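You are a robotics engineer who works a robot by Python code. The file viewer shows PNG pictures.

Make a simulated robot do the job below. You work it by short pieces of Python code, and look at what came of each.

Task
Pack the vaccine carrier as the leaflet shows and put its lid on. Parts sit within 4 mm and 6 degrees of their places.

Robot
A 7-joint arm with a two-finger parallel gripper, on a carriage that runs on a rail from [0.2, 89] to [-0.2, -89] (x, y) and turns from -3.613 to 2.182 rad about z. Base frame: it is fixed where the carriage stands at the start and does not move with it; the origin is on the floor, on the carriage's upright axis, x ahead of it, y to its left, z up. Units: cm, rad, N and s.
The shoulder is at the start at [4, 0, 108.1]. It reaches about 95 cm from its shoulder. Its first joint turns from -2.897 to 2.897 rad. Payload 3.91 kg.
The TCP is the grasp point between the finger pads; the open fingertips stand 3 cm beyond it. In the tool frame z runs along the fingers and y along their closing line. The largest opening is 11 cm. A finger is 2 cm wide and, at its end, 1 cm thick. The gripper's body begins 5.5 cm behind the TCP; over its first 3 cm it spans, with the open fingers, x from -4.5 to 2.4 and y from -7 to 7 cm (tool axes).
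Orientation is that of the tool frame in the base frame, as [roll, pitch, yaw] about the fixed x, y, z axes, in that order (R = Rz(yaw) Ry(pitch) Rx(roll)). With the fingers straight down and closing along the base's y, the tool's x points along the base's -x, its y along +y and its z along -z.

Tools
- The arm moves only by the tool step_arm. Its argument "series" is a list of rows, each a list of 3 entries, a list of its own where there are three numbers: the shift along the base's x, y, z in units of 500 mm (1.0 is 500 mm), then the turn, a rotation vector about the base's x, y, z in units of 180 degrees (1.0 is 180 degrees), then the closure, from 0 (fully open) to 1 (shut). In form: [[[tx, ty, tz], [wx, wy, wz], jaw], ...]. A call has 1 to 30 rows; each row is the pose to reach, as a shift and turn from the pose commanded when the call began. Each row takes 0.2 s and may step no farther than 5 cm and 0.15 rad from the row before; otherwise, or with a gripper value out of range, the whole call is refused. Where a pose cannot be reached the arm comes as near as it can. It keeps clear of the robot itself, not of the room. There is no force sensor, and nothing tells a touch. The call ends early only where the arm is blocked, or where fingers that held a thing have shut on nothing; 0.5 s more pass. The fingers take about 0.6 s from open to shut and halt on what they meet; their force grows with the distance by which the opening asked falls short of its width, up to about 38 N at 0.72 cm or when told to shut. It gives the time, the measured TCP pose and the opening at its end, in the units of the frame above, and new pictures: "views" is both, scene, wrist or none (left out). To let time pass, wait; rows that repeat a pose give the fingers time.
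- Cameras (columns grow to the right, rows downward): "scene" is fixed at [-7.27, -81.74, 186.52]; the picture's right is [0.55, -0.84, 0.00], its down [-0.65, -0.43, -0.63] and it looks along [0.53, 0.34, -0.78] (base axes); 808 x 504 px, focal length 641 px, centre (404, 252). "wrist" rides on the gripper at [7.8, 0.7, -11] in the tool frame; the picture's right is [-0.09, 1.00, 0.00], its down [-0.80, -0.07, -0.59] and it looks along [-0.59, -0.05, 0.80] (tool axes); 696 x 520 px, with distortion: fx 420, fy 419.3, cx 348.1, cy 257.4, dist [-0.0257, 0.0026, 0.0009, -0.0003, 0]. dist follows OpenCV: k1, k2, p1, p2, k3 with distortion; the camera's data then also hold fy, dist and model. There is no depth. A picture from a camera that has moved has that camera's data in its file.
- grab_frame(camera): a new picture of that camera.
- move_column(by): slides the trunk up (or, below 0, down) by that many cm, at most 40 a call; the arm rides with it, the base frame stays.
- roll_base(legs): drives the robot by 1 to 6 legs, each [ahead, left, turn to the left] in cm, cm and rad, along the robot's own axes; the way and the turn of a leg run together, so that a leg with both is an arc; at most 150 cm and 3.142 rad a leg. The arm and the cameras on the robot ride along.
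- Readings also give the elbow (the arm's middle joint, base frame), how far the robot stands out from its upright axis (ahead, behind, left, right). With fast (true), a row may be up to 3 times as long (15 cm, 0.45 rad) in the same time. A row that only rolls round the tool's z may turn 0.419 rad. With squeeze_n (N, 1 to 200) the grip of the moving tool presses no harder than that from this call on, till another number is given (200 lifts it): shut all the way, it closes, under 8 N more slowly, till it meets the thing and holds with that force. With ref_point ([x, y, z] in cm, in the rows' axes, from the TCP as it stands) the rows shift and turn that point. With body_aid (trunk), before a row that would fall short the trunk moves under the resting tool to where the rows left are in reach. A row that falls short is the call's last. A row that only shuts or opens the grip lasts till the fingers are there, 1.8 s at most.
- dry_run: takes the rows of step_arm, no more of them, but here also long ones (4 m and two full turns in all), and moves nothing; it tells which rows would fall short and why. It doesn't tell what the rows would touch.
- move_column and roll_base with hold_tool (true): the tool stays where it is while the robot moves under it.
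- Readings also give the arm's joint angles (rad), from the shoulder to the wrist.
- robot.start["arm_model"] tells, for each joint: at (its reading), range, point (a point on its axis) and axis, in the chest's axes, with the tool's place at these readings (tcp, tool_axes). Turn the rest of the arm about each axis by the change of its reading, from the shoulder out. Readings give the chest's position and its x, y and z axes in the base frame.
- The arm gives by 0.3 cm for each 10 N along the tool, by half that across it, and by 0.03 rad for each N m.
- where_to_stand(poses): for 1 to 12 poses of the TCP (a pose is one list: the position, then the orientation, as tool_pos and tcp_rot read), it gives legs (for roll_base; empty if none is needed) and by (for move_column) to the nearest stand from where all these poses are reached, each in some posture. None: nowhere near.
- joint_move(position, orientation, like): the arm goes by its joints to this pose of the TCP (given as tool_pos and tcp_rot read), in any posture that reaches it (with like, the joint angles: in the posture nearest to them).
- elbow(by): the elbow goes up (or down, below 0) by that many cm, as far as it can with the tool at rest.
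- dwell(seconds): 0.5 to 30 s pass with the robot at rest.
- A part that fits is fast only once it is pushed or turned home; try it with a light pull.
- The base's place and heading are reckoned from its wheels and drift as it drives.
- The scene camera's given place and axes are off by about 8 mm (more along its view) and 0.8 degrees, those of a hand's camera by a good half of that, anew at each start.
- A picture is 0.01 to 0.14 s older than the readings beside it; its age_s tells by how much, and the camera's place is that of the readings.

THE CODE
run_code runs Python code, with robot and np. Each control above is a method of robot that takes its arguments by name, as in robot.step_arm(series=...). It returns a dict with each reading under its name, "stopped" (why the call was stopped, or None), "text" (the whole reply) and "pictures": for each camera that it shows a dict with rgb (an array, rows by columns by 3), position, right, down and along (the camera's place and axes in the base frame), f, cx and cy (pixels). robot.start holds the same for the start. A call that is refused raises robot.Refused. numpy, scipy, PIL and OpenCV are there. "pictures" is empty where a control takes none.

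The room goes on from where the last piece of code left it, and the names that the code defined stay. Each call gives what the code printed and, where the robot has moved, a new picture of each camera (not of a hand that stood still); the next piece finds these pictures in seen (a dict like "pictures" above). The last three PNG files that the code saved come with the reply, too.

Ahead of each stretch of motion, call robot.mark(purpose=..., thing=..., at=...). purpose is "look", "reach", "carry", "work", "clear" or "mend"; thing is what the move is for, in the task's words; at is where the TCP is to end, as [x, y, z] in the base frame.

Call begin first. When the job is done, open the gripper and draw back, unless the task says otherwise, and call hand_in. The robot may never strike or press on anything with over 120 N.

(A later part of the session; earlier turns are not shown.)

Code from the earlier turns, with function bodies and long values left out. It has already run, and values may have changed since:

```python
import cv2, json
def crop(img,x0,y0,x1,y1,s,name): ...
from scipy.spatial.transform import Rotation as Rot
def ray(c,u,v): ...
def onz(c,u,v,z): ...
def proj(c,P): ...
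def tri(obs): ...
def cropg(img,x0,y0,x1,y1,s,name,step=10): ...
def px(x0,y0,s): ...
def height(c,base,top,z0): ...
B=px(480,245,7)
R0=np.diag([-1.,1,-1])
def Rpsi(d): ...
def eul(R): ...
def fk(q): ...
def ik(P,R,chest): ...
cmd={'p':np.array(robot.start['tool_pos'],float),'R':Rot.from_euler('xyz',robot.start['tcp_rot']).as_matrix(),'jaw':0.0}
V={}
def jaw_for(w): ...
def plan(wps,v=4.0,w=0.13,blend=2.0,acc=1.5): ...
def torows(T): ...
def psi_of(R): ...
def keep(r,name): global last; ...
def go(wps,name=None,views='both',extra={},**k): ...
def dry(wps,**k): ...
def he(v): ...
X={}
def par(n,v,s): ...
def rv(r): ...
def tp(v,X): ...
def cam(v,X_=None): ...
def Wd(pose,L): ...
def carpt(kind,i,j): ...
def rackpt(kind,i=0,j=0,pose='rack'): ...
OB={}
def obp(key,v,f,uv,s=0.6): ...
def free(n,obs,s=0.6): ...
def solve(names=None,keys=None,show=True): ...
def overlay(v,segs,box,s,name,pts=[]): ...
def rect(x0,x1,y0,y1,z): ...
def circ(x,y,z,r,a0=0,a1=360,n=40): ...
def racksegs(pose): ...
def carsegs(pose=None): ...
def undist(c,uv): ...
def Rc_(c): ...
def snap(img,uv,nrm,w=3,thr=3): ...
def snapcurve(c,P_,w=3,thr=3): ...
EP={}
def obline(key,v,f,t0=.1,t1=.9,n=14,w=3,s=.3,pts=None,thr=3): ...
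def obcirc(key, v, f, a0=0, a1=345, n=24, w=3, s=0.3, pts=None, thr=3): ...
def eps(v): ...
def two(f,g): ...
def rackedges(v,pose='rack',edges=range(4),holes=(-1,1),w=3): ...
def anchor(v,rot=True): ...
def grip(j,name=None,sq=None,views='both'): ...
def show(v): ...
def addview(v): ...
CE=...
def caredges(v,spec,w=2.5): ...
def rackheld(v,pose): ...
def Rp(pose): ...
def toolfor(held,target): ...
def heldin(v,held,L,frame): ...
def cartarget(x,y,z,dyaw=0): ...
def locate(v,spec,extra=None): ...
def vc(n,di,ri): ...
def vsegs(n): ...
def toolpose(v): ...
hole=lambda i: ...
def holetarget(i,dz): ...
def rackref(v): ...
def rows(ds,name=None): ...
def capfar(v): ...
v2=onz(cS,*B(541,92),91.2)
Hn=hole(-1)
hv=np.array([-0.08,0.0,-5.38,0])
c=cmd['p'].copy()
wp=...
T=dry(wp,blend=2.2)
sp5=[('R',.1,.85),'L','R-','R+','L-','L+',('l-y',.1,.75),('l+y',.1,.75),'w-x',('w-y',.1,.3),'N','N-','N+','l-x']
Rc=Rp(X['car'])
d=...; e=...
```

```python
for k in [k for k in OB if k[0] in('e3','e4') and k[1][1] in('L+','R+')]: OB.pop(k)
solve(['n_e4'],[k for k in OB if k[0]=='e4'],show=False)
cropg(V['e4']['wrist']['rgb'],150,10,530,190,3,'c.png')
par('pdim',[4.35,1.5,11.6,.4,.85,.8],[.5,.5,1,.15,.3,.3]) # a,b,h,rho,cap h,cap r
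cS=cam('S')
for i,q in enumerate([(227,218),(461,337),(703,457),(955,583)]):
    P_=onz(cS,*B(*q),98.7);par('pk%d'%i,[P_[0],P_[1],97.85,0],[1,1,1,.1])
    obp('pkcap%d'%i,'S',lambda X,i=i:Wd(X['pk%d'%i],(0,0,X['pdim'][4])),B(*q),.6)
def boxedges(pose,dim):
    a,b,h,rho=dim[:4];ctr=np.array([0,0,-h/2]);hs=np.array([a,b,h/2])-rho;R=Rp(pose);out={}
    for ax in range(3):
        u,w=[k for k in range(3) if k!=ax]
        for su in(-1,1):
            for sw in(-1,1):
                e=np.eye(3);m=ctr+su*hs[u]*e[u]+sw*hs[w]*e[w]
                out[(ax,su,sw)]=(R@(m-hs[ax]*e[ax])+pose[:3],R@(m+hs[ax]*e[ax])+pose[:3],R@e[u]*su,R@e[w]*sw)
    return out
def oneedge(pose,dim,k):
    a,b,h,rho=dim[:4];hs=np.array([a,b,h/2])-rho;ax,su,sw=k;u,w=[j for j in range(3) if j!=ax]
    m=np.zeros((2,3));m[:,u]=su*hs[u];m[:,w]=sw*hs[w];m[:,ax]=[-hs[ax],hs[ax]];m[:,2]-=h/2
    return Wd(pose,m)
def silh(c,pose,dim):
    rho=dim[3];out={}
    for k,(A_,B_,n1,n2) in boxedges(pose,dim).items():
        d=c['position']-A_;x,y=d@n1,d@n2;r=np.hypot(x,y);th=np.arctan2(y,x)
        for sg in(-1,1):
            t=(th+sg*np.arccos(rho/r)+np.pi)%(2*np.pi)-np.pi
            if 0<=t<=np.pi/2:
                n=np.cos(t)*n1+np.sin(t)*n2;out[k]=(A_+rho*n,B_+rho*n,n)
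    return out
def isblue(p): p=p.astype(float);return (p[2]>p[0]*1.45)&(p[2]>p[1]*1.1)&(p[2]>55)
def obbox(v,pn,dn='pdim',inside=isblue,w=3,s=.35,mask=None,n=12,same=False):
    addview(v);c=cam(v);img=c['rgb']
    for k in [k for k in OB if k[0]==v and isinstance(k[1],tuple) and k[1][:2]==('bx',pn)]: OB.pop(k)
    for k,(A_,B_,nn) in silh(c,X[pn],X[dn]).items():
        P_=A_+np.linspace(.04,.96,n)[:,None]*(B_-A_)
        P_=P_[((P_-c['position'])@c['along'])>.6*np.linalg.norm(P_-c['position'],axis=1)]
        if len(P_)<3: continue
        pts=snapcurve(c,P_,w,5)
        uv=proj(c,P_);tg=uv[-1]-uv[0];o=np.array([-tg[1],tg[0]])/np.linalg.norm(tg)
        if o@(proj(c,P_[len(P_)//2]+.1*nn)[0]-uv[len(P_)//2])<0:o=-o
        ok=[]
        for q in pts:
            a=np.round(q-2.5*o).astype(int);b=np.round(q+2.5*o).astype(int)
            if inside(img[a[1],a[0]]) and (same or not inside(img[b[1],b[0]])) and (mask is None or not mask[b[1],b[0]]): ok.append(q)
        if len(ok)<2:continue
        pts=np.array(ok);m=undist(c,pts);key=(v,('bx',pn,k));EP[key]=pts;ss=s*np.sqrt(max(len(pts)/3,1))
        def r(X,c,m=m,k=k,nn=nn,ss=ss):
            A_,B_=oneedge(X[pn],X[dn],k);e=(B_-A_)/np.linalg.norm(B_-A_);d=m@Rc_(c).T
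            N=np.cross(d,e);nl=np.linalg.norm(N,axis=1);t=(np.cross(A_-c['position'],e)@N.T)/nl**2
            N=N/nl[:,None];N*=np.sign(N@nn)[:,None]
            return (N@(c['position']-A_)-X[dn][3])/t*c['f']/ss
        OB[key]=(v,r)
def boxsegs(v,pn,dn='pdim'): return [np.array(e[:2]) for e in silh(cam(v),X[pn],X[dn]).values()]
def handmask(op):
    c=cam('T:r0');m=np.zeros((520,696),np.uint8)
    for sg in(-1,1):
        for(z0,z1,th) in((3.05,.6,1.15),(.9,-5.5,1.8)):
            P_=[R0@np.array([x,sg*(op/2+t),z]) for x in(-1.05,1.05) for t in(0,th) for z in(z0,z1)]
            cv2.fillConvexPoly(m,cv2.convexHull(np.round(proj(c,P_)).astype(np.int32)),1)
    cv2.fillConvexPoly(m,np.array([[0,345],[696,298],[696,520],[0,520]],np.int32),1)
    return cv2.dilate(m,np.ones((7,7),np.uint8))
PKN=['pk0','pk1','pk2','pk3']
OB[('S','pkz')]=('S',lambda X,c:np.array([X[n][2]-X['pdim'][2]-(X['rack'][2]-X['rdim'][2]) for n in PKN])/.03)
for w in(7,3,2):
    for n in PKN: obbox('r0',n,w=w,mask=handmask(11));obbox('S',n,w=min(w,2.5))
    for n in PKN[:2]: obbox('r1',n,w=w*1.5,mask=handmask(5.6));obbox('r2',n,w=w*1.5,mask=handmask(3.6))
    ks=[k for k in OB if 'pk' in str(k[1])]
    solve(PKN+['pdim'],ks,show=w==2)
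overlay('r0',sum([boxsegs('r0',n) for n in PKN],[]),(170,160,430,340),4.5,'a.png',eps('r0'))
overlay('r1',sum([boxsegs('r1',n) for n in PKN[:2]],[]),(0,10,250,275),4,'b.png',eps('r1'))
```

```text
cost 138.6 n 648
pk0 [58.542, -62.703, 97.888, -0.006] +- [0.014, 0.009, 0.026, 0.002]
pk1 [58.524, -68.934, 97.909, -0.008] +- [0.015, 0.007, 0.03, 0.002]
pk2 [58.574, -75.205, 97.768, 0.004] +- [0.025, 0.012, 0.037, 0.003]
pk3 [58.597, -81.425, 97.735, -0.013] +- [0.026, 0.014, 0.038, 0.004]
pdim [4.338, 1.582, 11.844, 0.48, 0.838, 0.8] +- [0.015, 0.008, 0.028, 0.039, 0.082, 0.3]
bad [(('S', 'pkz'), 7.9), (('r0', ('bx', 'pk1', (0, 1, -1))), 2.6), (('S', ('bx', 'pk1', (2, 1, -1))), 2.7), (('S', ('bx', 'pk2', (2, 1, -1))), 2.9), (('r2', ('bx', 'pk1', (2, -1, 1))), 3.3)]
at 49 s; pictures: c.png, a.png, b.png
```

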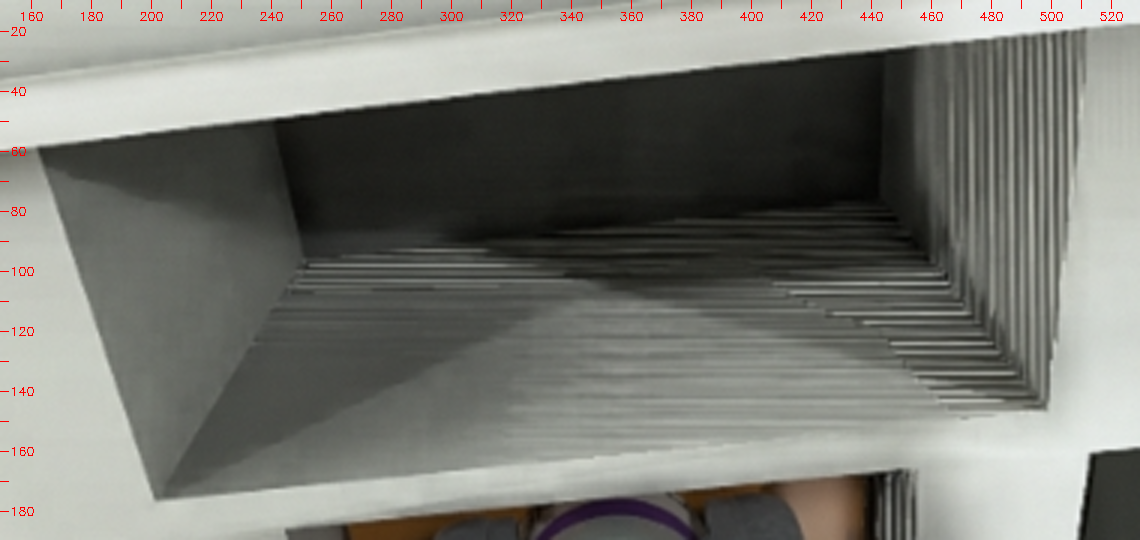

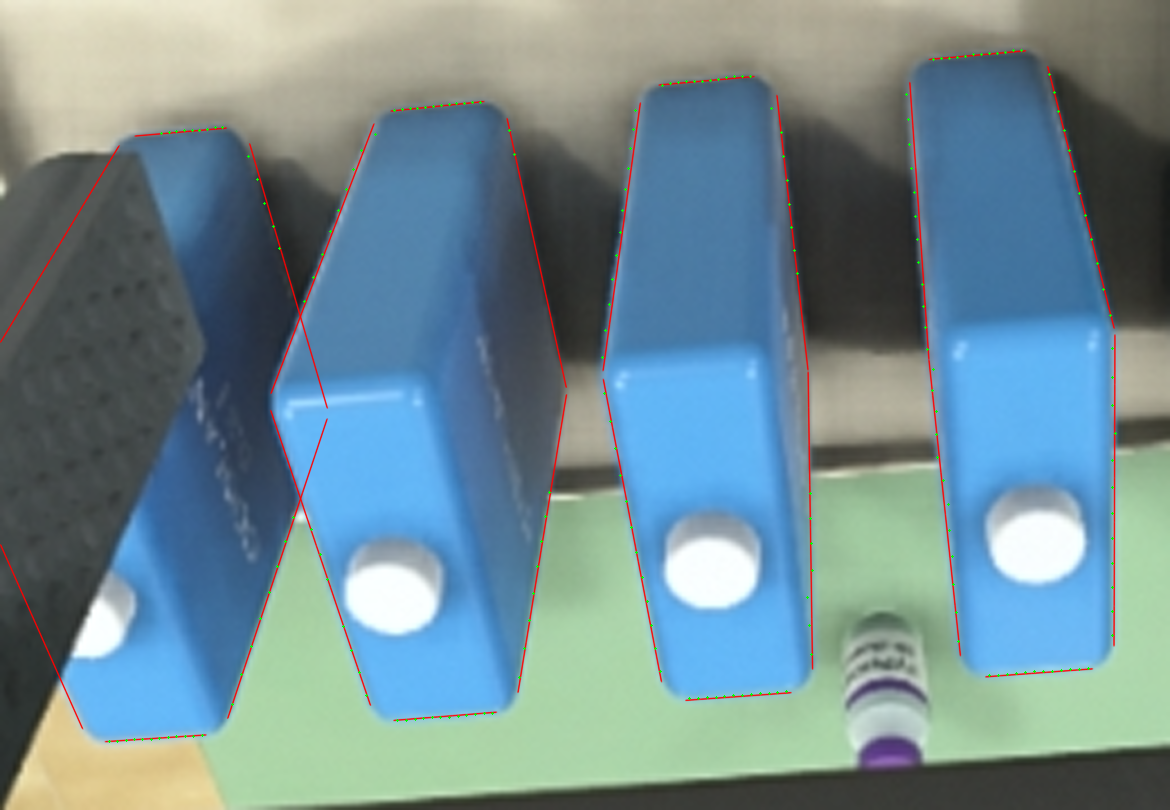

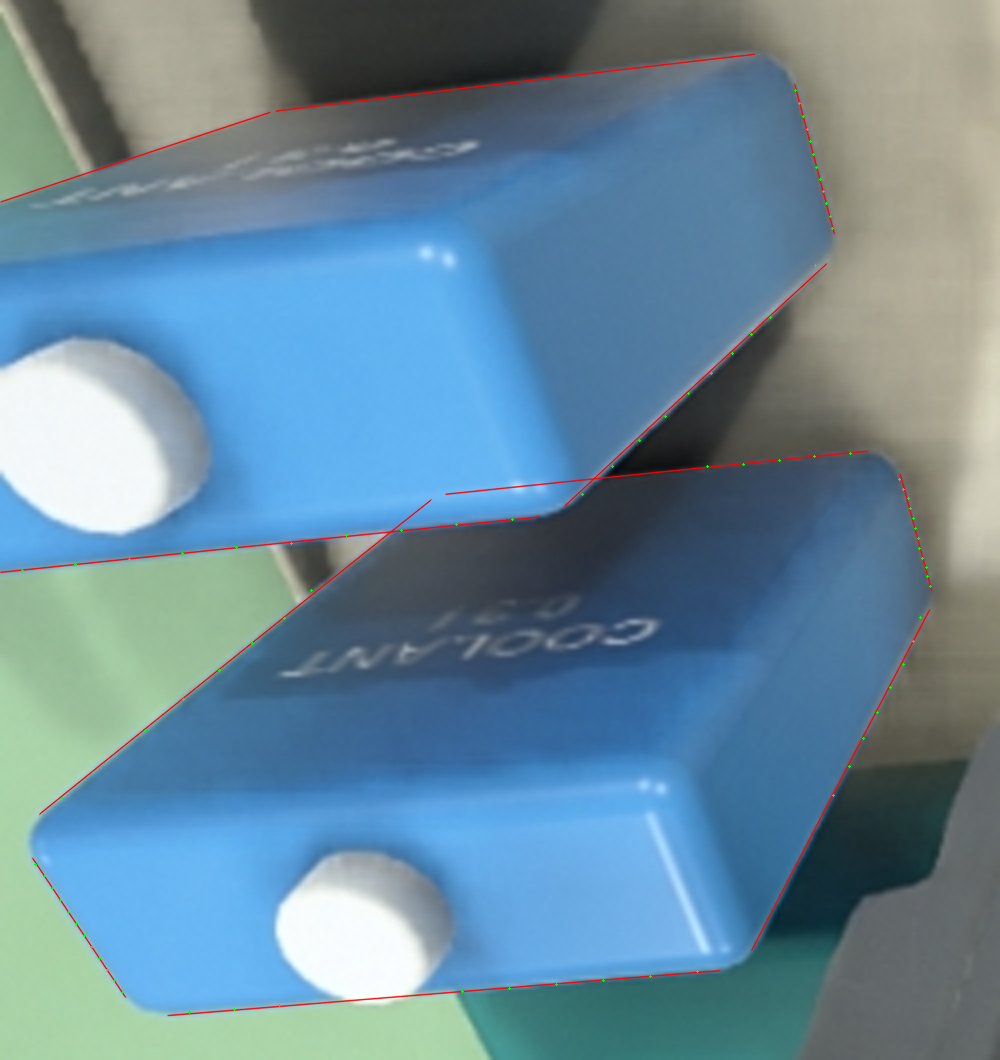

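```python
import time
obp('fl','e4',carpt('xf',-1,-1),(251,96),1);obp('fl2','e4',carpt('xf',-1,1),(442.7,77),1)
solve(['cdim'],[k for k in OB if k[0] in('e4','e1','e2','c3','c4','d1','d2')])
robot.mark(purpose='clear',thing='second vial',at=[47.7,-16.2,107])
grip(jaw_for(3.1),'e5')
c=cmd['p'].copy();pk=X['pk0']
robot.mark(purpose='reach',thing='first coolant pack',at=[float(pk[0]),float(pk[1]),99.15])
wp=[(c+[0,0,4],None,None),(c+[0,0,8.5],None,None),([pk[0]-.8,pk[1]+3.5,106],Rpsi(-.3),jaw_for(4.9)),([pk[0],pk[1],102.7],None,None)]
go(wp,'p0a',blend=2);show('p0a')
def fitpack(v,n,op,others=()):
    nm=n+v;par(nm,X[n],[.5,.5,.08,.02])
    for w in(8,3): obbox(v,nm,w=w,mask=handmask(op));solve([nm],[k for k in OB if k[0]==v],show=w==3)
    return nm
nm=fitpack('p0a','pk0',4.9)
overlay('p0a',boxsegs('p0a',nm),(200,0,500,330),3,'a.png',eps('p0a'))
```

```text
cost 125.6 n 963
cdim [4.537, 3.285, 5.008, 4.534, 8.546, 0.807, 8.5, 8.554] +- [0.003, 0.002, 0.001, 0.001, 0.002, 0.004, 2.0, 0.095]
bad [(('c3', ('ce', 'N', 0.1)), 5.2), (('c4', ('ce', 'N', 0.1)), 3.3), (('c4', ('ce', 'l-y', 0.17)), 3.5), (('c4', ('ce', 'w+y', 0.1)), 2.6), (('e1', ('ce', 'N', 0.1)), 4.0), (('e1', ('ce', 'N+', 0.1)), 2.7), (('e2', ('ce', 'l+y', 0.1)), 3.2), (('e2', ('ce', 'N+', 0.1)), 3.9), (('e4', ('ce', 'N', 0.1)), 3.8), (('e4', ('ce', 'N+', 0.1)), 3.1)]
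e5 t 49.5 stop None pos [47.58, -16.1, 98.63] err [-0.18  0.12  0.08] rerr [ 0.16 -0.04 -0.32] psi 7.88 open 3.08 q [-0.267, 0.654, 0.567, 1.625, -0.401, 0.977, 0.826] chest [-0.15, -50.09, 108.21]
p0a t 53.3 stop None pos [58.38, -62.53, 102.73] err [-0.16  0.17  0.03] rerr [ 0.32  0.11 -0.14] psi -0.44 open 4.98 q [0.531, 0.588, 0.44, 1.559, -0.269, 1.058, -0.017] chest [-0.14, -50.09, 108.16]
p0a tool [ 58.5  -62.7  102.67] minus cmd [-0.04 -0.   -0.03] [ 0.29  0.07 -0.1 ]
cost 4.2 n 46
pk0p0a [58.501, -62.742, 97.96, -0.002] +- [0.027, 0.006, 0.035, 0.002]
bad []
at 53 s; pictures: scene, wrist, a.png
```

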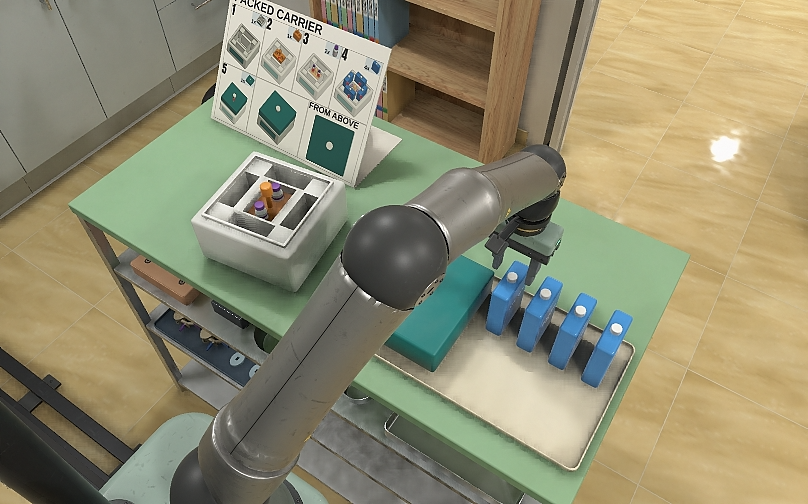

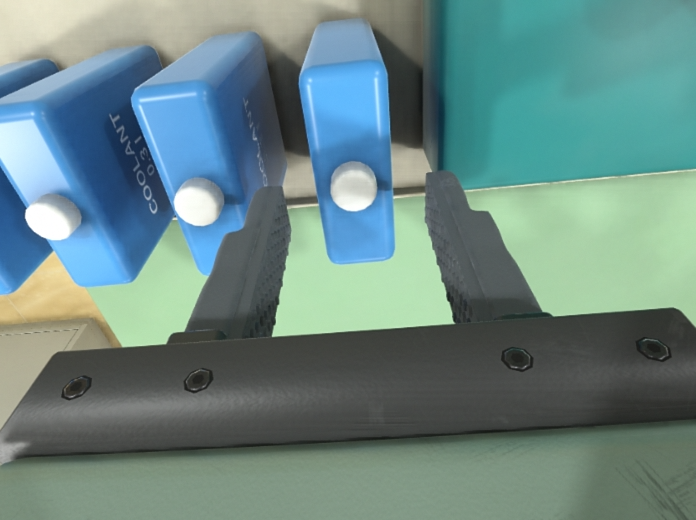

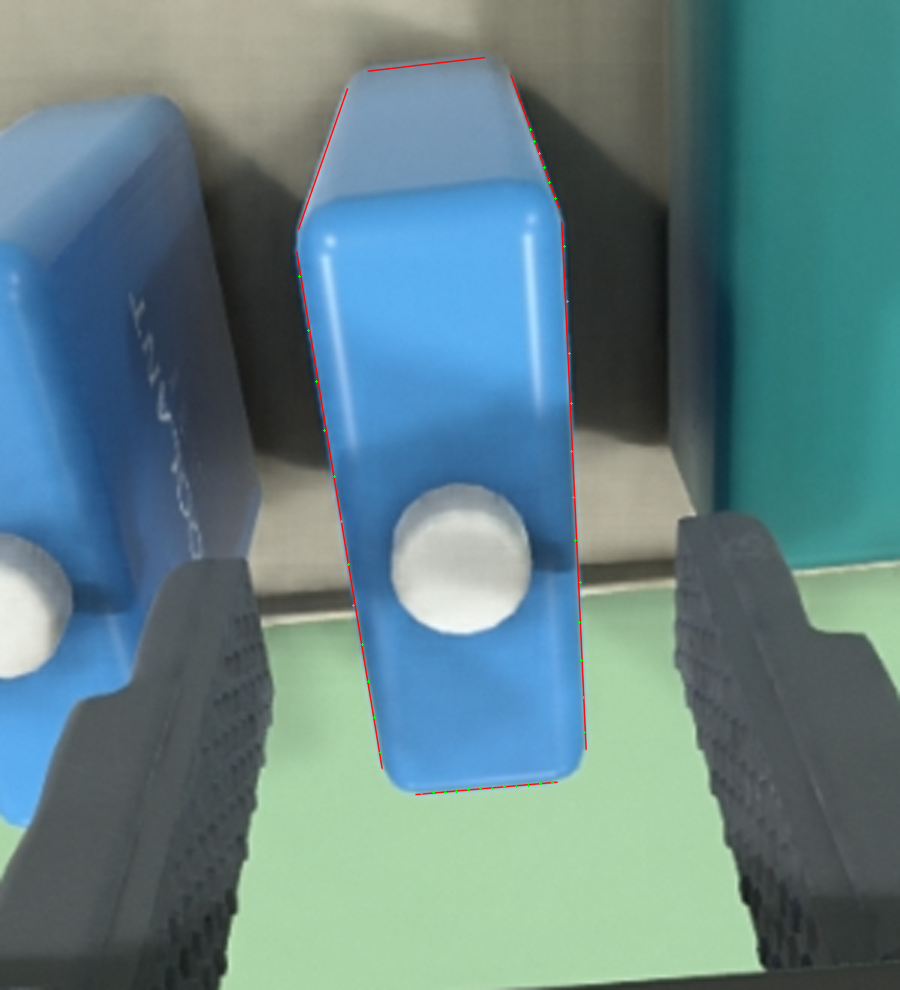

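```python
def isblue(p): p=p.astype(float);return (p[2]>p[0]*1.15+8)&(p[2]>p[1]*1.08+3)&(p[2]>50)
obbox.__defaults__=('pdim',isblue,3,.35,None,12,False)
def pickpack(i,nm):
    v='p%da'%i;anchor(v,rot=False);pk=X[nm]
    Rn=rv(np.radians([-.2,0,0]))@Rpsi(np.degrees(pk[3])+.1)
    go([([pk[0],pk[1],99.1],Rn,jaw_for(4.4))],'p%db'%i);show('p%db'%i)
    grip(1,'p%dc'%i,sq=200)
    p_,R=tp('p%dc'%i,X);h=R0@R.T@(pk[:3]-p_);print('h',h)
    return fitheld('p%dc'%i,np.r_[h,0,0,0])
def fitheld(v,h0,sd=[.2,.1,.06,.02,.02,.02]):
    n='hp'+v;par(n,h0,sd)
    for w in(7,3): obbox('T:'+v,n,w=w,mask=handmask(3.1));solve([n],[k for k in OB if k[0]=='T:'+v],show=w==3)
    return n
nm=fitpack('p0a','pk0',4.9)
hn=pickpack(0,nm)
overlay('T:p0c',boxsegs('T:p0c',hn),(200,0,500,330),3,'a.png',eps('T:p0c'))
```

```text
cost 8.1 n 70
pk0p0a [58.439, -62.743, 98.03, -0.0] +- [0.01, 0.006, 0.02, 0.002]
bad []
anchor shift [-0.04 -0.   -0.03] [ 0.29  0.07 -0.1 ]
p0b t 54.3 stop None pos [58.24, -62.54, 99.16] err [-0.2   0.2   0.06] rerr [ 0.05 -0.06 -0.12] psi -0.03 open 4.3 q [0.517, 0.625, 0.419, 1.602, -0.295, 0.974, -0.007] chest [-0.14, -50.09, 108.16]
p0b tool [ 58.48 -62.68  99.1 ] minus cmd [0.04 0.07 0.  ] [ 0.05 -0.14 -0.04]
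p0c t 55.2 stop None pos [58.23, -62.53, 99.2] err [-0.21  0.21  0.1 ] rerr [ 0.17 -0.11 -0.12] psi -0.03 open 3.15 q [0.518, 0.625, 0.421, 1.602, -0.293, 0.974, -0.009] chest [-0.15, -50.09, 108.16]
h [-0.03 -0.07 -1.11]
cost 4.5 n 50
hpp0c [0.127, 0.002, -1.134, -0.003, -0.002, 0.008] +- [0.022, 0.006, 0.031, 0.002, 0.001, 0.002]
bad []
at 55 s; pictures: scene, wrist, a.png
```

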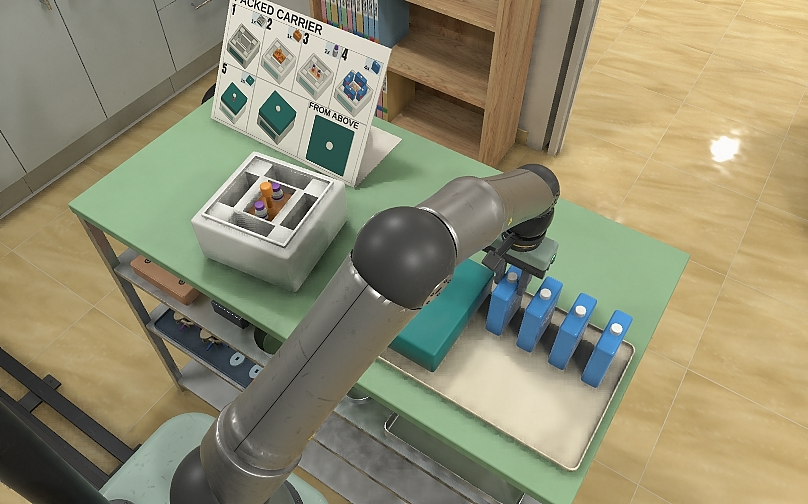

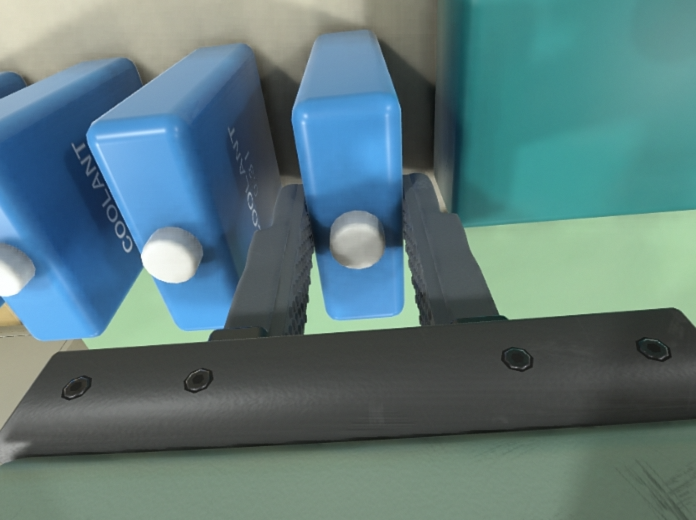

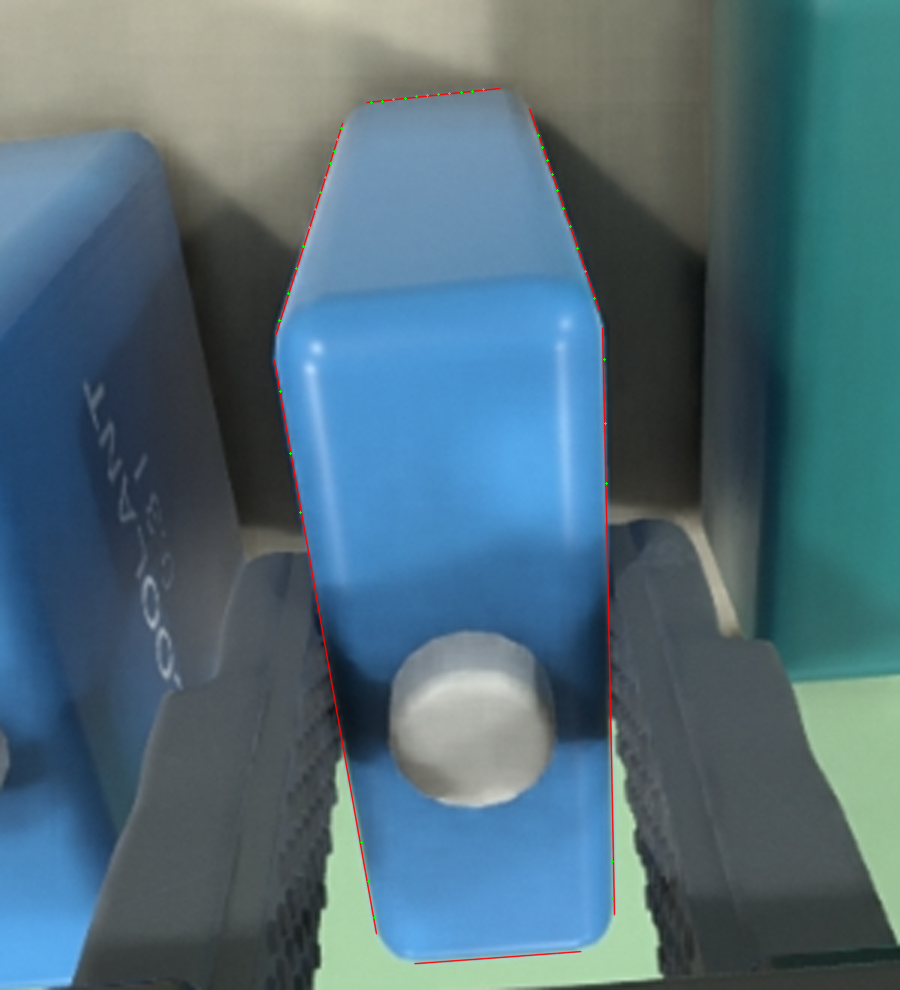

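```python
def handmask(op):
    c=cam('T:r0');m=np.zeros((520,696),np.uint8)
    for sg in(-1,1):
        for(z0,z1,th) in((3.05,.6,1.15),(.9,-5.5,1.8)):
            P_=[R0@np.array([x,sg*(op/2+t),z]) for x in(-1.05,1.05) for t in(0,th) for z in(z0,z1)]
            cv2.fillConvexPoly(m,cv2.convexHull(np.round(proj(c,P_)).astype(np.int32)),1)
    cv2.fillConvexPoly(m,np.array([[0,355],[696,305],[696,520],[0,520]],np.int32),1)
    return cv2.dilate(m,np.ones((7,7),np.uint8))
SM=(X['cdim'][2]+X['cdim'][4])/2
SL={'L':(0,SM,0),'R':(0,-SM,0),'F':(SM,0,90),'N':(-SM,0,90)}
def slot(s,z): return cartarget(SL[s][0],SL[s][1],z,SL[s][2])
placed=[]
def boxpts(a,b,z0,z1): return np.array([(i*a,j*b,z) for i in(-1,-.5,0,.5,1) for j in(-1,1) for z in np.linspace(z0,z1,4)])
def locate2(v,held=None,op=3.2):
    addview(v)
    for w in(6,2.5):
        c=cam(v);m=handmask(op);occ=[Wd(X['rackin'],boxpts(1.2,1.2,1.8,5.7)),Wd(X['rackin'],boxpts(3.8,1.1,1.8,3.3))]
        occ+=[Wd(slot(s,0),boxpts(4.45,1.68,0,3.2)) for s in placed]+[Wd(slot(s,0),boxpts(1,1,3,4.1)) for s in placed]
        if held is not None:
            p_,R=tp(v,X);zb=max(-X['pdim'][2],X['car'][2]-p_[2]-held[2])
            occ.append(Wd(held,boxpts(4.3,1.55,zb,0))@(R@R0.T).T+p_)
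        m2=np.zeros_like(m)
        for o in occ: cv2.fillConvexPoly(m2,cv2.convexHull(np.round(proj(c,o)).astype(np.int32)),1)
        m|=cv2.dilate(m2,np.ones((9,9),np.uint8))
        for n,(a,b) in CE.items():
            f=two(carpt(*a),carpt(*b));A_,B_=f(X);t1=.75 if len(n)==2 else .95
            P_=A_+np.linspace(.05,t1,24 if n[0]=='l' else 14)[:,None]*(B_-A_)
            pts=np.array([q for q in snapcurve(c,P_,w,7) if not m[int(round(q[1])),int(round(q[0]))]] if True else [])
            OB.pop((v,('ce',n)),None)
            if len(pts)>=2: obline(('ce',n),v,f,pts=pts)
        solve(['n_'+v],[k for k in OB if k[0]==v],show=(w<3) and ['n_'+v])
_snap0=snap
def snap(img,uv,nrm,w=3,thr=3):
    o=_snap0(img,uv,nrm,w,thr);return o[(o[:,0]>3)&(o[:,1]>3)&(o[:,0]<img.shape[1]-4)&(o[:,1]<img.shape[0]-4)]
def report(v,hn,s):
    e=heldin(v,X[hn],[(0,0,-X['pdim'][2]),(0,0,0)],slot(s,0));print(v,'bottom',e[0][0],'top',e[0][1],'rot',e[1]);return e
def carry(i,s,hn,zc):
    h=X['pdim'][2];P_,R_=toolfor(X[hn],slot(s,h+1.5));c=cmd['p'].copy()
    robot.mark(purpose='carry',thing=['first','second','third','fourth'][i]+' coolant pack',at=[float(P_[0]),float(P_[1]),float(P_[2]-10.3)])
    wp=[([c[0],c[1],112],None,None),([P_[0]+.25*(c[0]-P_[0]),P_[1]+.25*(c[1]-P_[1]),zc],Rot.from_rotvec(.8*Rot.from_matrix(R_@cmd['R'].T).as_rotvec()).as_matrix()@cmd['R'],None),([P_[0],P_[1],zc],R_,None),(P_,None,None)]
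    T=dry(wp,blend=2.2);print(T[-7:,:3])
    v='q%da'%i;go(wp,v,blend=2.2,acc=1.1)
    hn=fitheld(v,X[hn]);locate2(v,X[hn]);show(v);report(v,hn,s)
    overlay(v,carsegs(),(0,0,696,340),1.8,'a.png',eps(v));overlay('T:'+v,boxsegs('T:'+v,hn),(200,0,500,330),3,'b.png',eps('T:'+v))
    return hn
hn=fitheld('p0c',X[hn])
hn=carry(0,'L',hn,116.5)
```

```text
cost 3.9 n 62
hpp0c [0.126, 0.002, -1.152, -0.003, -0.002, 0.008] +- [0.02, 0.005, 0.016, 0.002, 0.001, 0.002]
bad []
20 every row is in reach
[[ 51.89 -24.58 116.25]
 [ 51.22 -20.69 116.47]
 [ 50.55 -16.79 116.5 ]
 [ 49.88 -12.89 116.46]
 [ 49.31  -9.58 115.03]
 [ 49.24  -9.15 112.71]
 [ 49.24  -9.12 111.82]]
q0a t 59.8 stop None pos [49.11, -8.85, 111.8] err [-0.13  0.27 -0.02] rerr [ 0.12 -0.01 -0.4 ] psi 7.83 open 3.15 q [-0.393, 0.686, 0.628, 1.187, -0.391, 1.377, 0.84] chest [-0.13, -50.08, 108.15]
cost 14.8 n 65
hpq0a [0.208, -0.012, -1.193, -0.003, -0.001, 0.016] +- [0.023, 0.005, 0.017, 0.002, 0.001, 0.002]
bad []
cost 13.3 n 179
n_q0a [0.0, 0.024, 0.008, 0.001, -0.002, 0.0] +- [0.02, 0.024, 0.028, 0.002, 0.001, 0.001]
bad [(('q0a', ('ce', 'N')), 3.3)]
q0a tool [ 49.17  -8.93 111.72] minus cmd [-0.07  0.19 -0.1 ] [ 0.12 -0.13 -0.35]
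q0a bottom [-0.02  0.22  1.36] top [ 0.05  0.18 13.2 ] rot [ 0.16  0.32 -0.37]
at 60 s; pictures: scene, wrist, a.png, b.png
```

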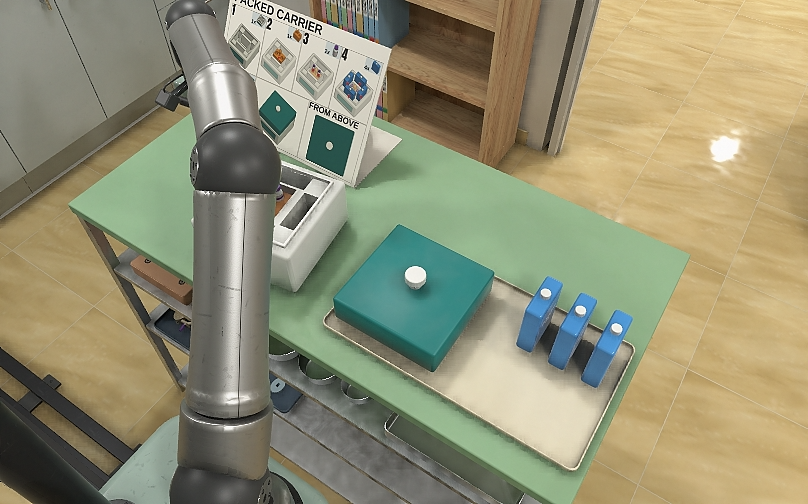

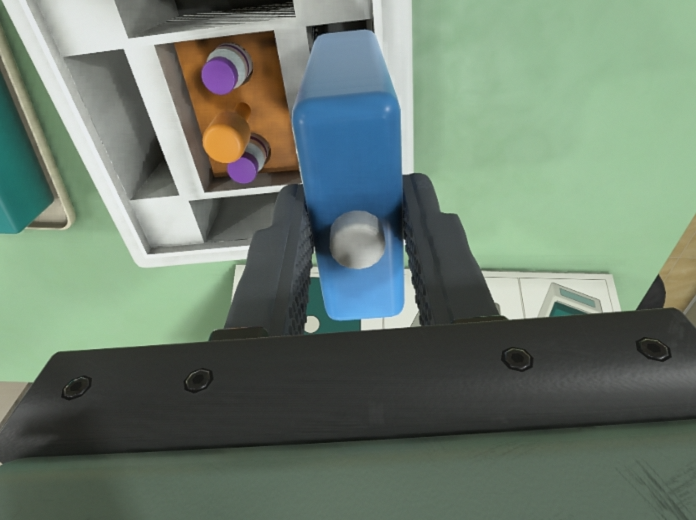

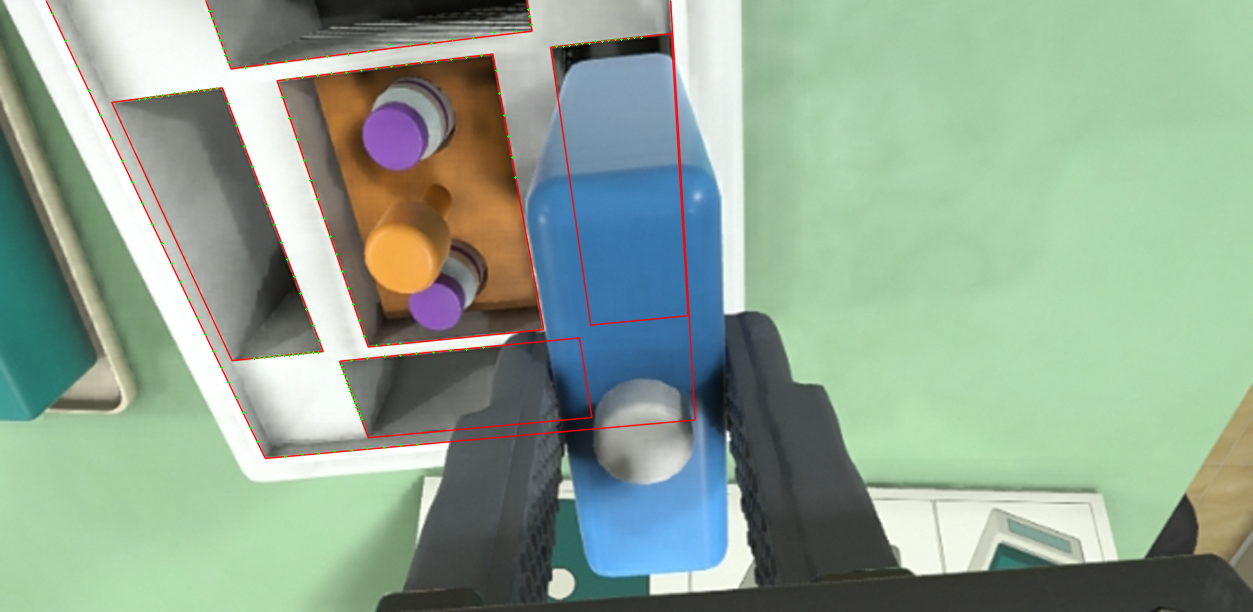

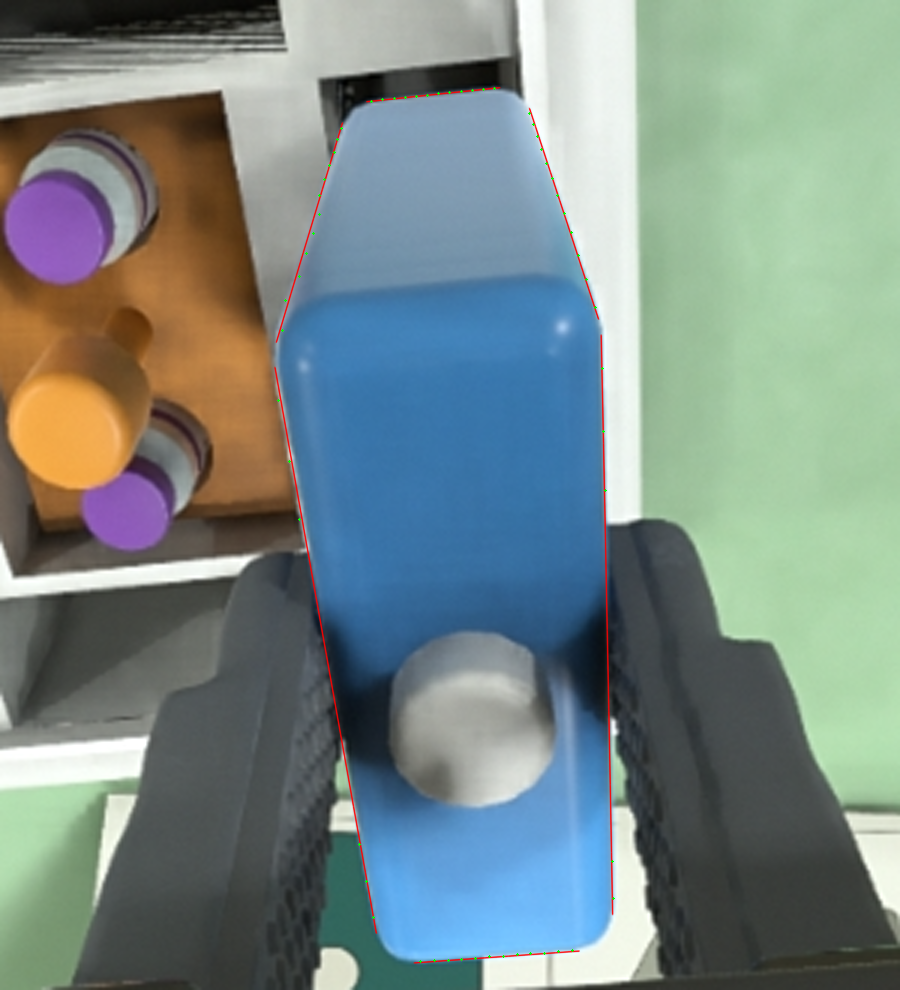

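```python
def rowsR(ds,dR,name=None):
    n=len(ds);w=Rot.from_matrix(dR).as_rotvec()
    r=robot.step_arm(series=[[list(map(float,np.array(d)/50)),list(map(float,w/np.pi)),cmd['jaw']] for d in ds],views='both')
    cmd['p']=cmd['p']+np.array(ds[-1]);cmd['R']=dR@cmd['R'];keep(r,name)
    if r['stopped']: print(r['text']); raise RuntimeError('stopped')
def capshift(va,vb,box=(322,203,394,276)):
    x0,y0,x1,y1=box;out=[]
    for v in(va,vb):
        im=V[v]['wrist']['rgb'][y0-15:y1+25,x0:x1].astype(float);m=((im[...,0]>.72*im[...,2])&(im.sum(2)>200)).astype(np.uint8)
        n,lab,st,ce=cv2.connectedComponentsWithStats(m);k=1+np.argmax(st[1:,4]);out.append([ce[k][0],st[k,1]+st[k,3]])
    return np.array(out[1])-out[0]
def enter(i,s,hn):
    v='q%da'%i;h=X['pdim'][2];e=report(v,hn,s);zb=e[0][0][2]
    P_,R_=toolfor(X[hn],slot(s,h+zb));p_,R=tp(v,X);d=P_-p_;d[2]=0
    rowsR([d+[0,0,z-zb] for z in(zb-.1,max(zb-.35,1.0),.6,0,-.7,-1.2)],R_@R.T,'q%db'%i)
    locate2('q%db'%i,X[hn]);e=report('q%db'%i,hn,s);cs_=capshift(v,'q%db'%i);print('cap shift',cs_)
    return e,np.abs(cs_).max()<2.5 and e[0][0][2]<-.9
def seat(i,s,hn,e,depth):
    d=-Rp(slot(s,0))@np.r_[e[0].mean(0)[:2],0]*.7;d[2]=-depth-e[0][0][2]
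    go([(cmd['p']+d,None,None)],'q%dc'%i,v=1.8,acc=.6)
    locate2('q%dc'%i,X[hn]);e=report('q%dc'%i,hn,s);print('cap shift',capshift('q%da'%i,'q%dc'%i))
    overlay('q%dc'%i,carsegs(),(0,0,696,340),1.8,'a.png',eps('q%dc'%i));return e
hn='hpp0c'
e,ok=enter(0,'L',hn)
if ok: e=seat(0,'L',hn,e,8.85)
```

```text
q0a bottom [-0.01  0.22  1.4 ] top [-0.04  0.2  13.24] rot [ 0.1  -0.14 -0.35]
q0b t 61.3 stop None pos [49.18, -9.1, 109.21] err [-0.12  0.21 -0.02] rerr [ 0.22 -0.02 -0.23] psi 8.34 open 3.15 q [-0.384, 0.695, 0.62, 1.241, -0.398, 1.314, 0.836] chest [-0.14, -50.08, 108.14]
cost 14.2 n 177
n_q0b [-0.001, -0.07, 0.03, -0.0, -0.002, -0.001] +- [0.015, 0.02, 0.024, 0.002, 0.001, 0.001]
bad [(('q0b', ('ce', 'N')), 3.5)]
q0b bottom [ 0.01 -0.04 -1.08] top [-0.01 -0.06 10.77] rot [ 0.11 -0.1   0.15]
cap shift [-0.07  0.  ]
q0c t 63.2 stop None pos [49.3, -9.24, 101.58] err [0.   0.03 0.13] rerr [ 0.26  0.1  -0.35] psi 8.23 open 3.15 q [-0.391, 0.757, 0.578, 1.349, -0.426, 1.15, 0.862] chest [-0.13, -50.08, 108.15]
cost 16.5 n 126
n_q0c [-0.071, 0.085, 0.018, 0.0, -0.004, -0.0] +- [0.007, 0.006, 0.018, 0.001, 0.001, 0.001]
bad [(('q0c', ('ce', 'N')), 3.9)]
q0c bottom [ 0.13 -0.13 -8.76] top [ 0.12 -0.16  3.08] rot [ 0.12 -0.05  0.11]
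cap shift [-0.27  0.  ]
at 63 s; pictures: scene, wrist, a.png
```

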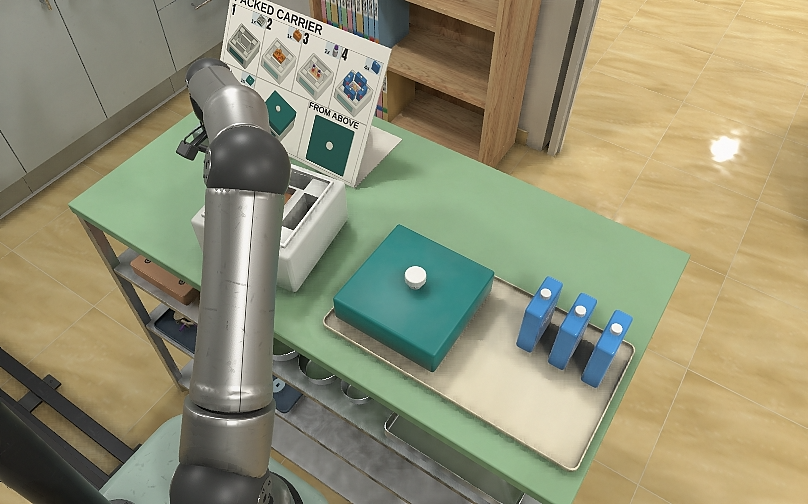

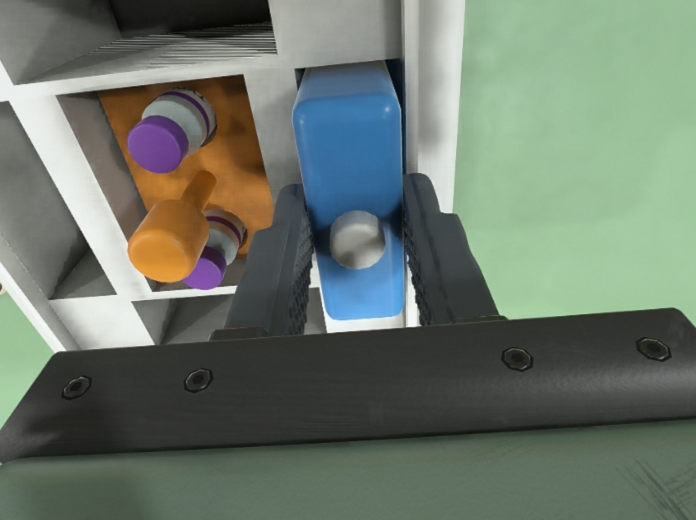

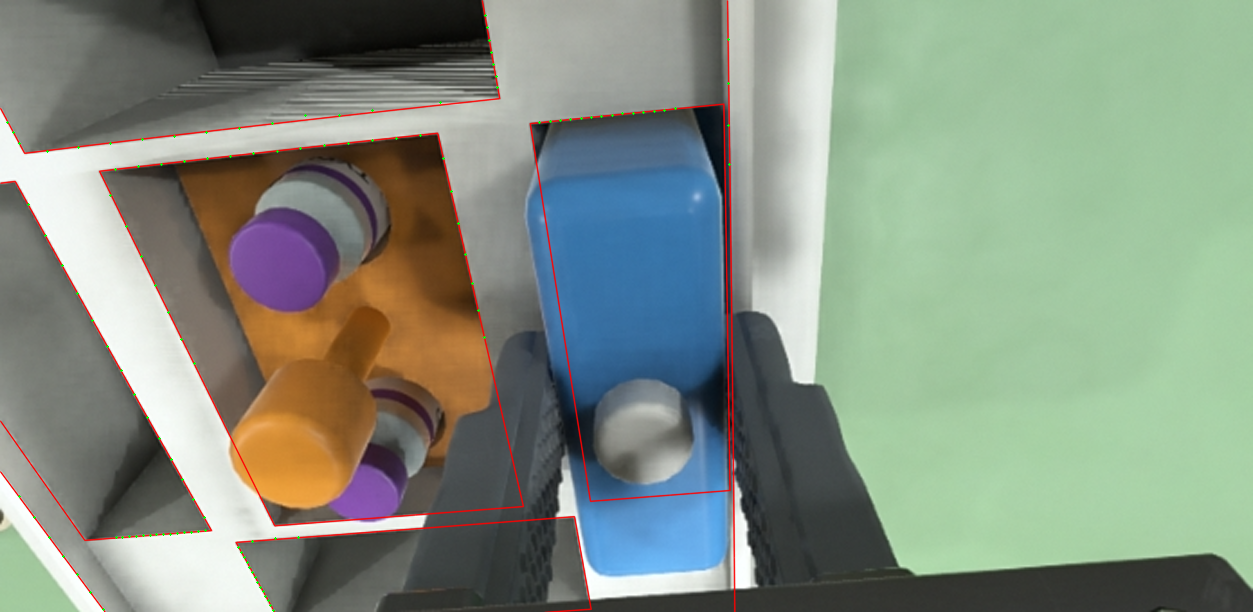

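```python
ORD=['first','second','third','fourth']
def release(i):
    c=cmd['p'];robot.mark(purpose='clear',thing=ORD[i]+' coolant pack',at=[float(c[0]),float(c[1]),107])
    grip(jaw_for(4.0),'q%dd'%i);print('settle px',capshift('q%dc'%i,'q%dd'%i))
def topack(i):
    c=cmd['p'].copy();pk=X['pk%d'%i]
    robot.mark(purpose='reach',thing=ORD[i]+' coolant pack',at=[float(pk[0]),float(pk[1]),99.1])
    wp=[([c[0],c[1],108],None,None),([pk[0]-.3,pk[1]+3.5,106],rv(np.radians([-.2,0,0]))@Rpsi(0),jaw_for(4.9)),([pk[0],pk[1],102.7],None,None)]
    v='p%da'%i;go(wp,v,blend=1.7);show(v)
    X['pk%d'%i][2]=97.95
    nm=fitpack(v,'pk%d'%i,4.9);overlay(v,boxsegs(v,nm),(200,0,500,330),3,'a.png',eps(v));return nm
release(0)
nm=topack(1)
```

```text
q0d t 63.8 stop None pos [49.29, -9.23, 101.58] err [-0.01  0.04  0.13] rerr [ 0.23 -0.08 -0.23] psi 8.34 open 3.96 q [-0.391, 0.757, 0.578, 1.349, -0.426, 1.15, 0.862] chest [-0.15, -50.09, 108.15]
settle px [1.16 0.  ]
p1a t 68.2 stop None pos [58.51, -68.96, 102.72] err [-0.01 -0.03  0.02] rerr [ 0.41 -0.17 -0.03] psi -0.03 open 4.86 q [0.634, 0.637, 0.457, 1.484, -0.295, 1.089, -0.124] chest [-0.15, -50.09, 108.22]
p1a tool [ 58.65 -68.96 102.65] minus cmd [ 0.12 -0.02 -0.05] [ 0.42 -0.09  0.05]
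cost 17.8 n 60
pk1p1a [58.484, -68.904, 98.04, -0.001] +- [0.011, 0.006, 0.02, 0.002]
bad [(('p1a', ('bx', 'pk1p1a', (2, -1, 1))), 5.9)]
at 68 s; pictures: scene, wrist, a.png
```

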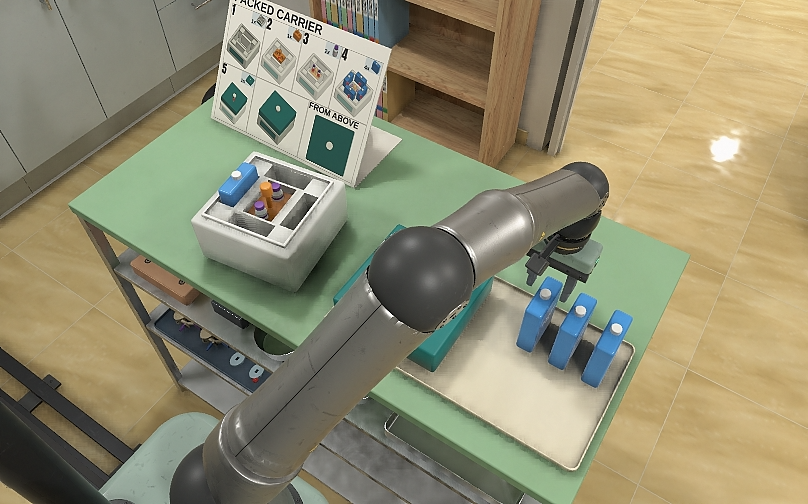

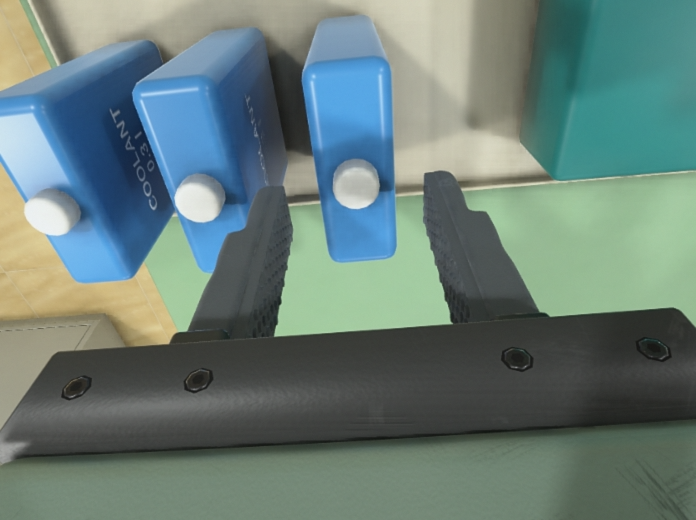

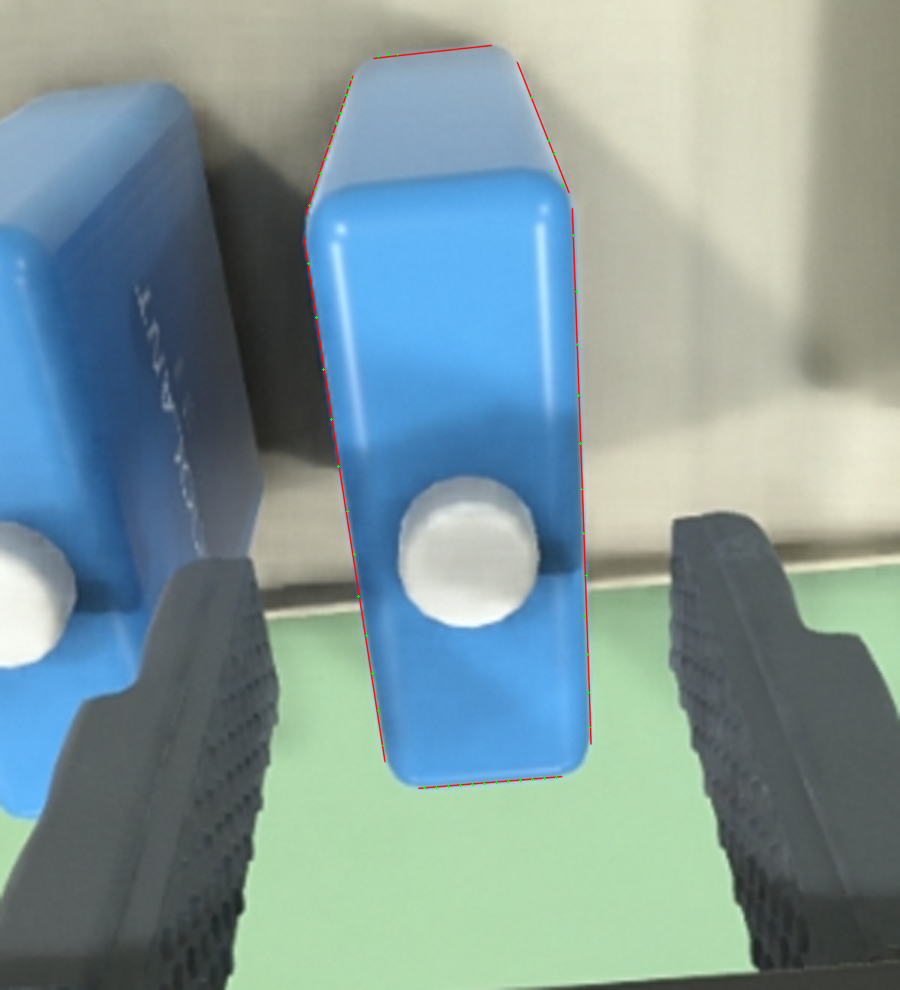

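```python
placed.append('L')
hn0=pickpack(1,nm)
assert 3.0<last['opening']<3.3
hn=carry(1,'F',hn0,114.2)
print(capshift('p1c','q1a'))
```

```text
anchor shift [ 0.12 -0.02 -0.05] [ 0.42 -0.09  0.05]
p1b t 69.2 stop None pos [58.24, -68.79, 99.39] err [-0.24  0.11  0.29] rerr [ 0.41 -0.17  0.04] psi 0.09 open 4.55 q [0.625, 0.67, 0.438, 1.529, -0.311, 1.012, -0.11] chest [-0.14, -50.09, 108.23]
p1b tool [ 58.4  -68.86  99.26] minus cmd [-0.08  0.05  0.16] [ 0.39 -0.16  0.08]
p1c t 69.7 stop None pos [58.23, -68.81, 99.4] err [-0.25  0.09  0.3 ] rerr [ 0.41 -0.17  0.04] psi 0.09 open 3.15 q [0.625, 0.67, 0.438, 1.529, -0.311, 1.012, -0.11] chest [-0.15, -50.09, 108.22]
h [ 0.08 -0.03 -1.23]
cost 2.0 n 56
hpp1c [0.102, 0.003, -1.233, -0.003, -0.007, 0.008] +- [0.019, 0.005, 0.015, 0.002, 0.002, 0.002]
bad []
20 every row is in reach
[[ 57.52 -32.48 113.98]
 [ 57.42 -28.65 114.15]
 [ 57.31 -24.79 114.2 ]
 [ 57.21 -20.92 114.2 ]
 [ 57.11 -17.17 113.98]
 [ 57.06 -15.33 112.69]
 [ 57.05 -14.96 111.91]]
q1a t 74.3 stop None pos [56.67, -14.79, 112.05] err [-0.38  0.17  0.14] rerr [ 0.14  0.05 -0.2 ] psi 98.01 open 3.15 q [-0.194, 0.826, 0.843, 1.031, -0.567, 1.497, -0.826] chest [-0.03, -50.03, 108.01]
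cost 4.1 n 62
hpq1a [0.116, 0.015, -1.251, -0.006, -0.009, 0.009] +- [0.02, 0.005, 0.016, 0.002, 0.001, 0.002]
bad []
cost 42.5 n 105
n_q1a [-0.002, -0.065, 0.085, 0.001, -0.001, -0.001] +- [0.027, 0.026, 0.028, 0.002, 0.002, 0.001]
bad [(('q1a', ('ce', 'w-x')), 4.0)]
q1a tool [ 56.87 -14.96 112.05] minus cmd [-0.19  0.    0.15] [ 0.27  0.04 -0.29]
q1a bottom [0.08 0.17 1.63] top [ 0.05  0.2  13.47] rot [-0.11 -0.17 -0.44]
[0.34 0.  ]
at 74 s; pictures: scene, wrist, a.png, b.png
```

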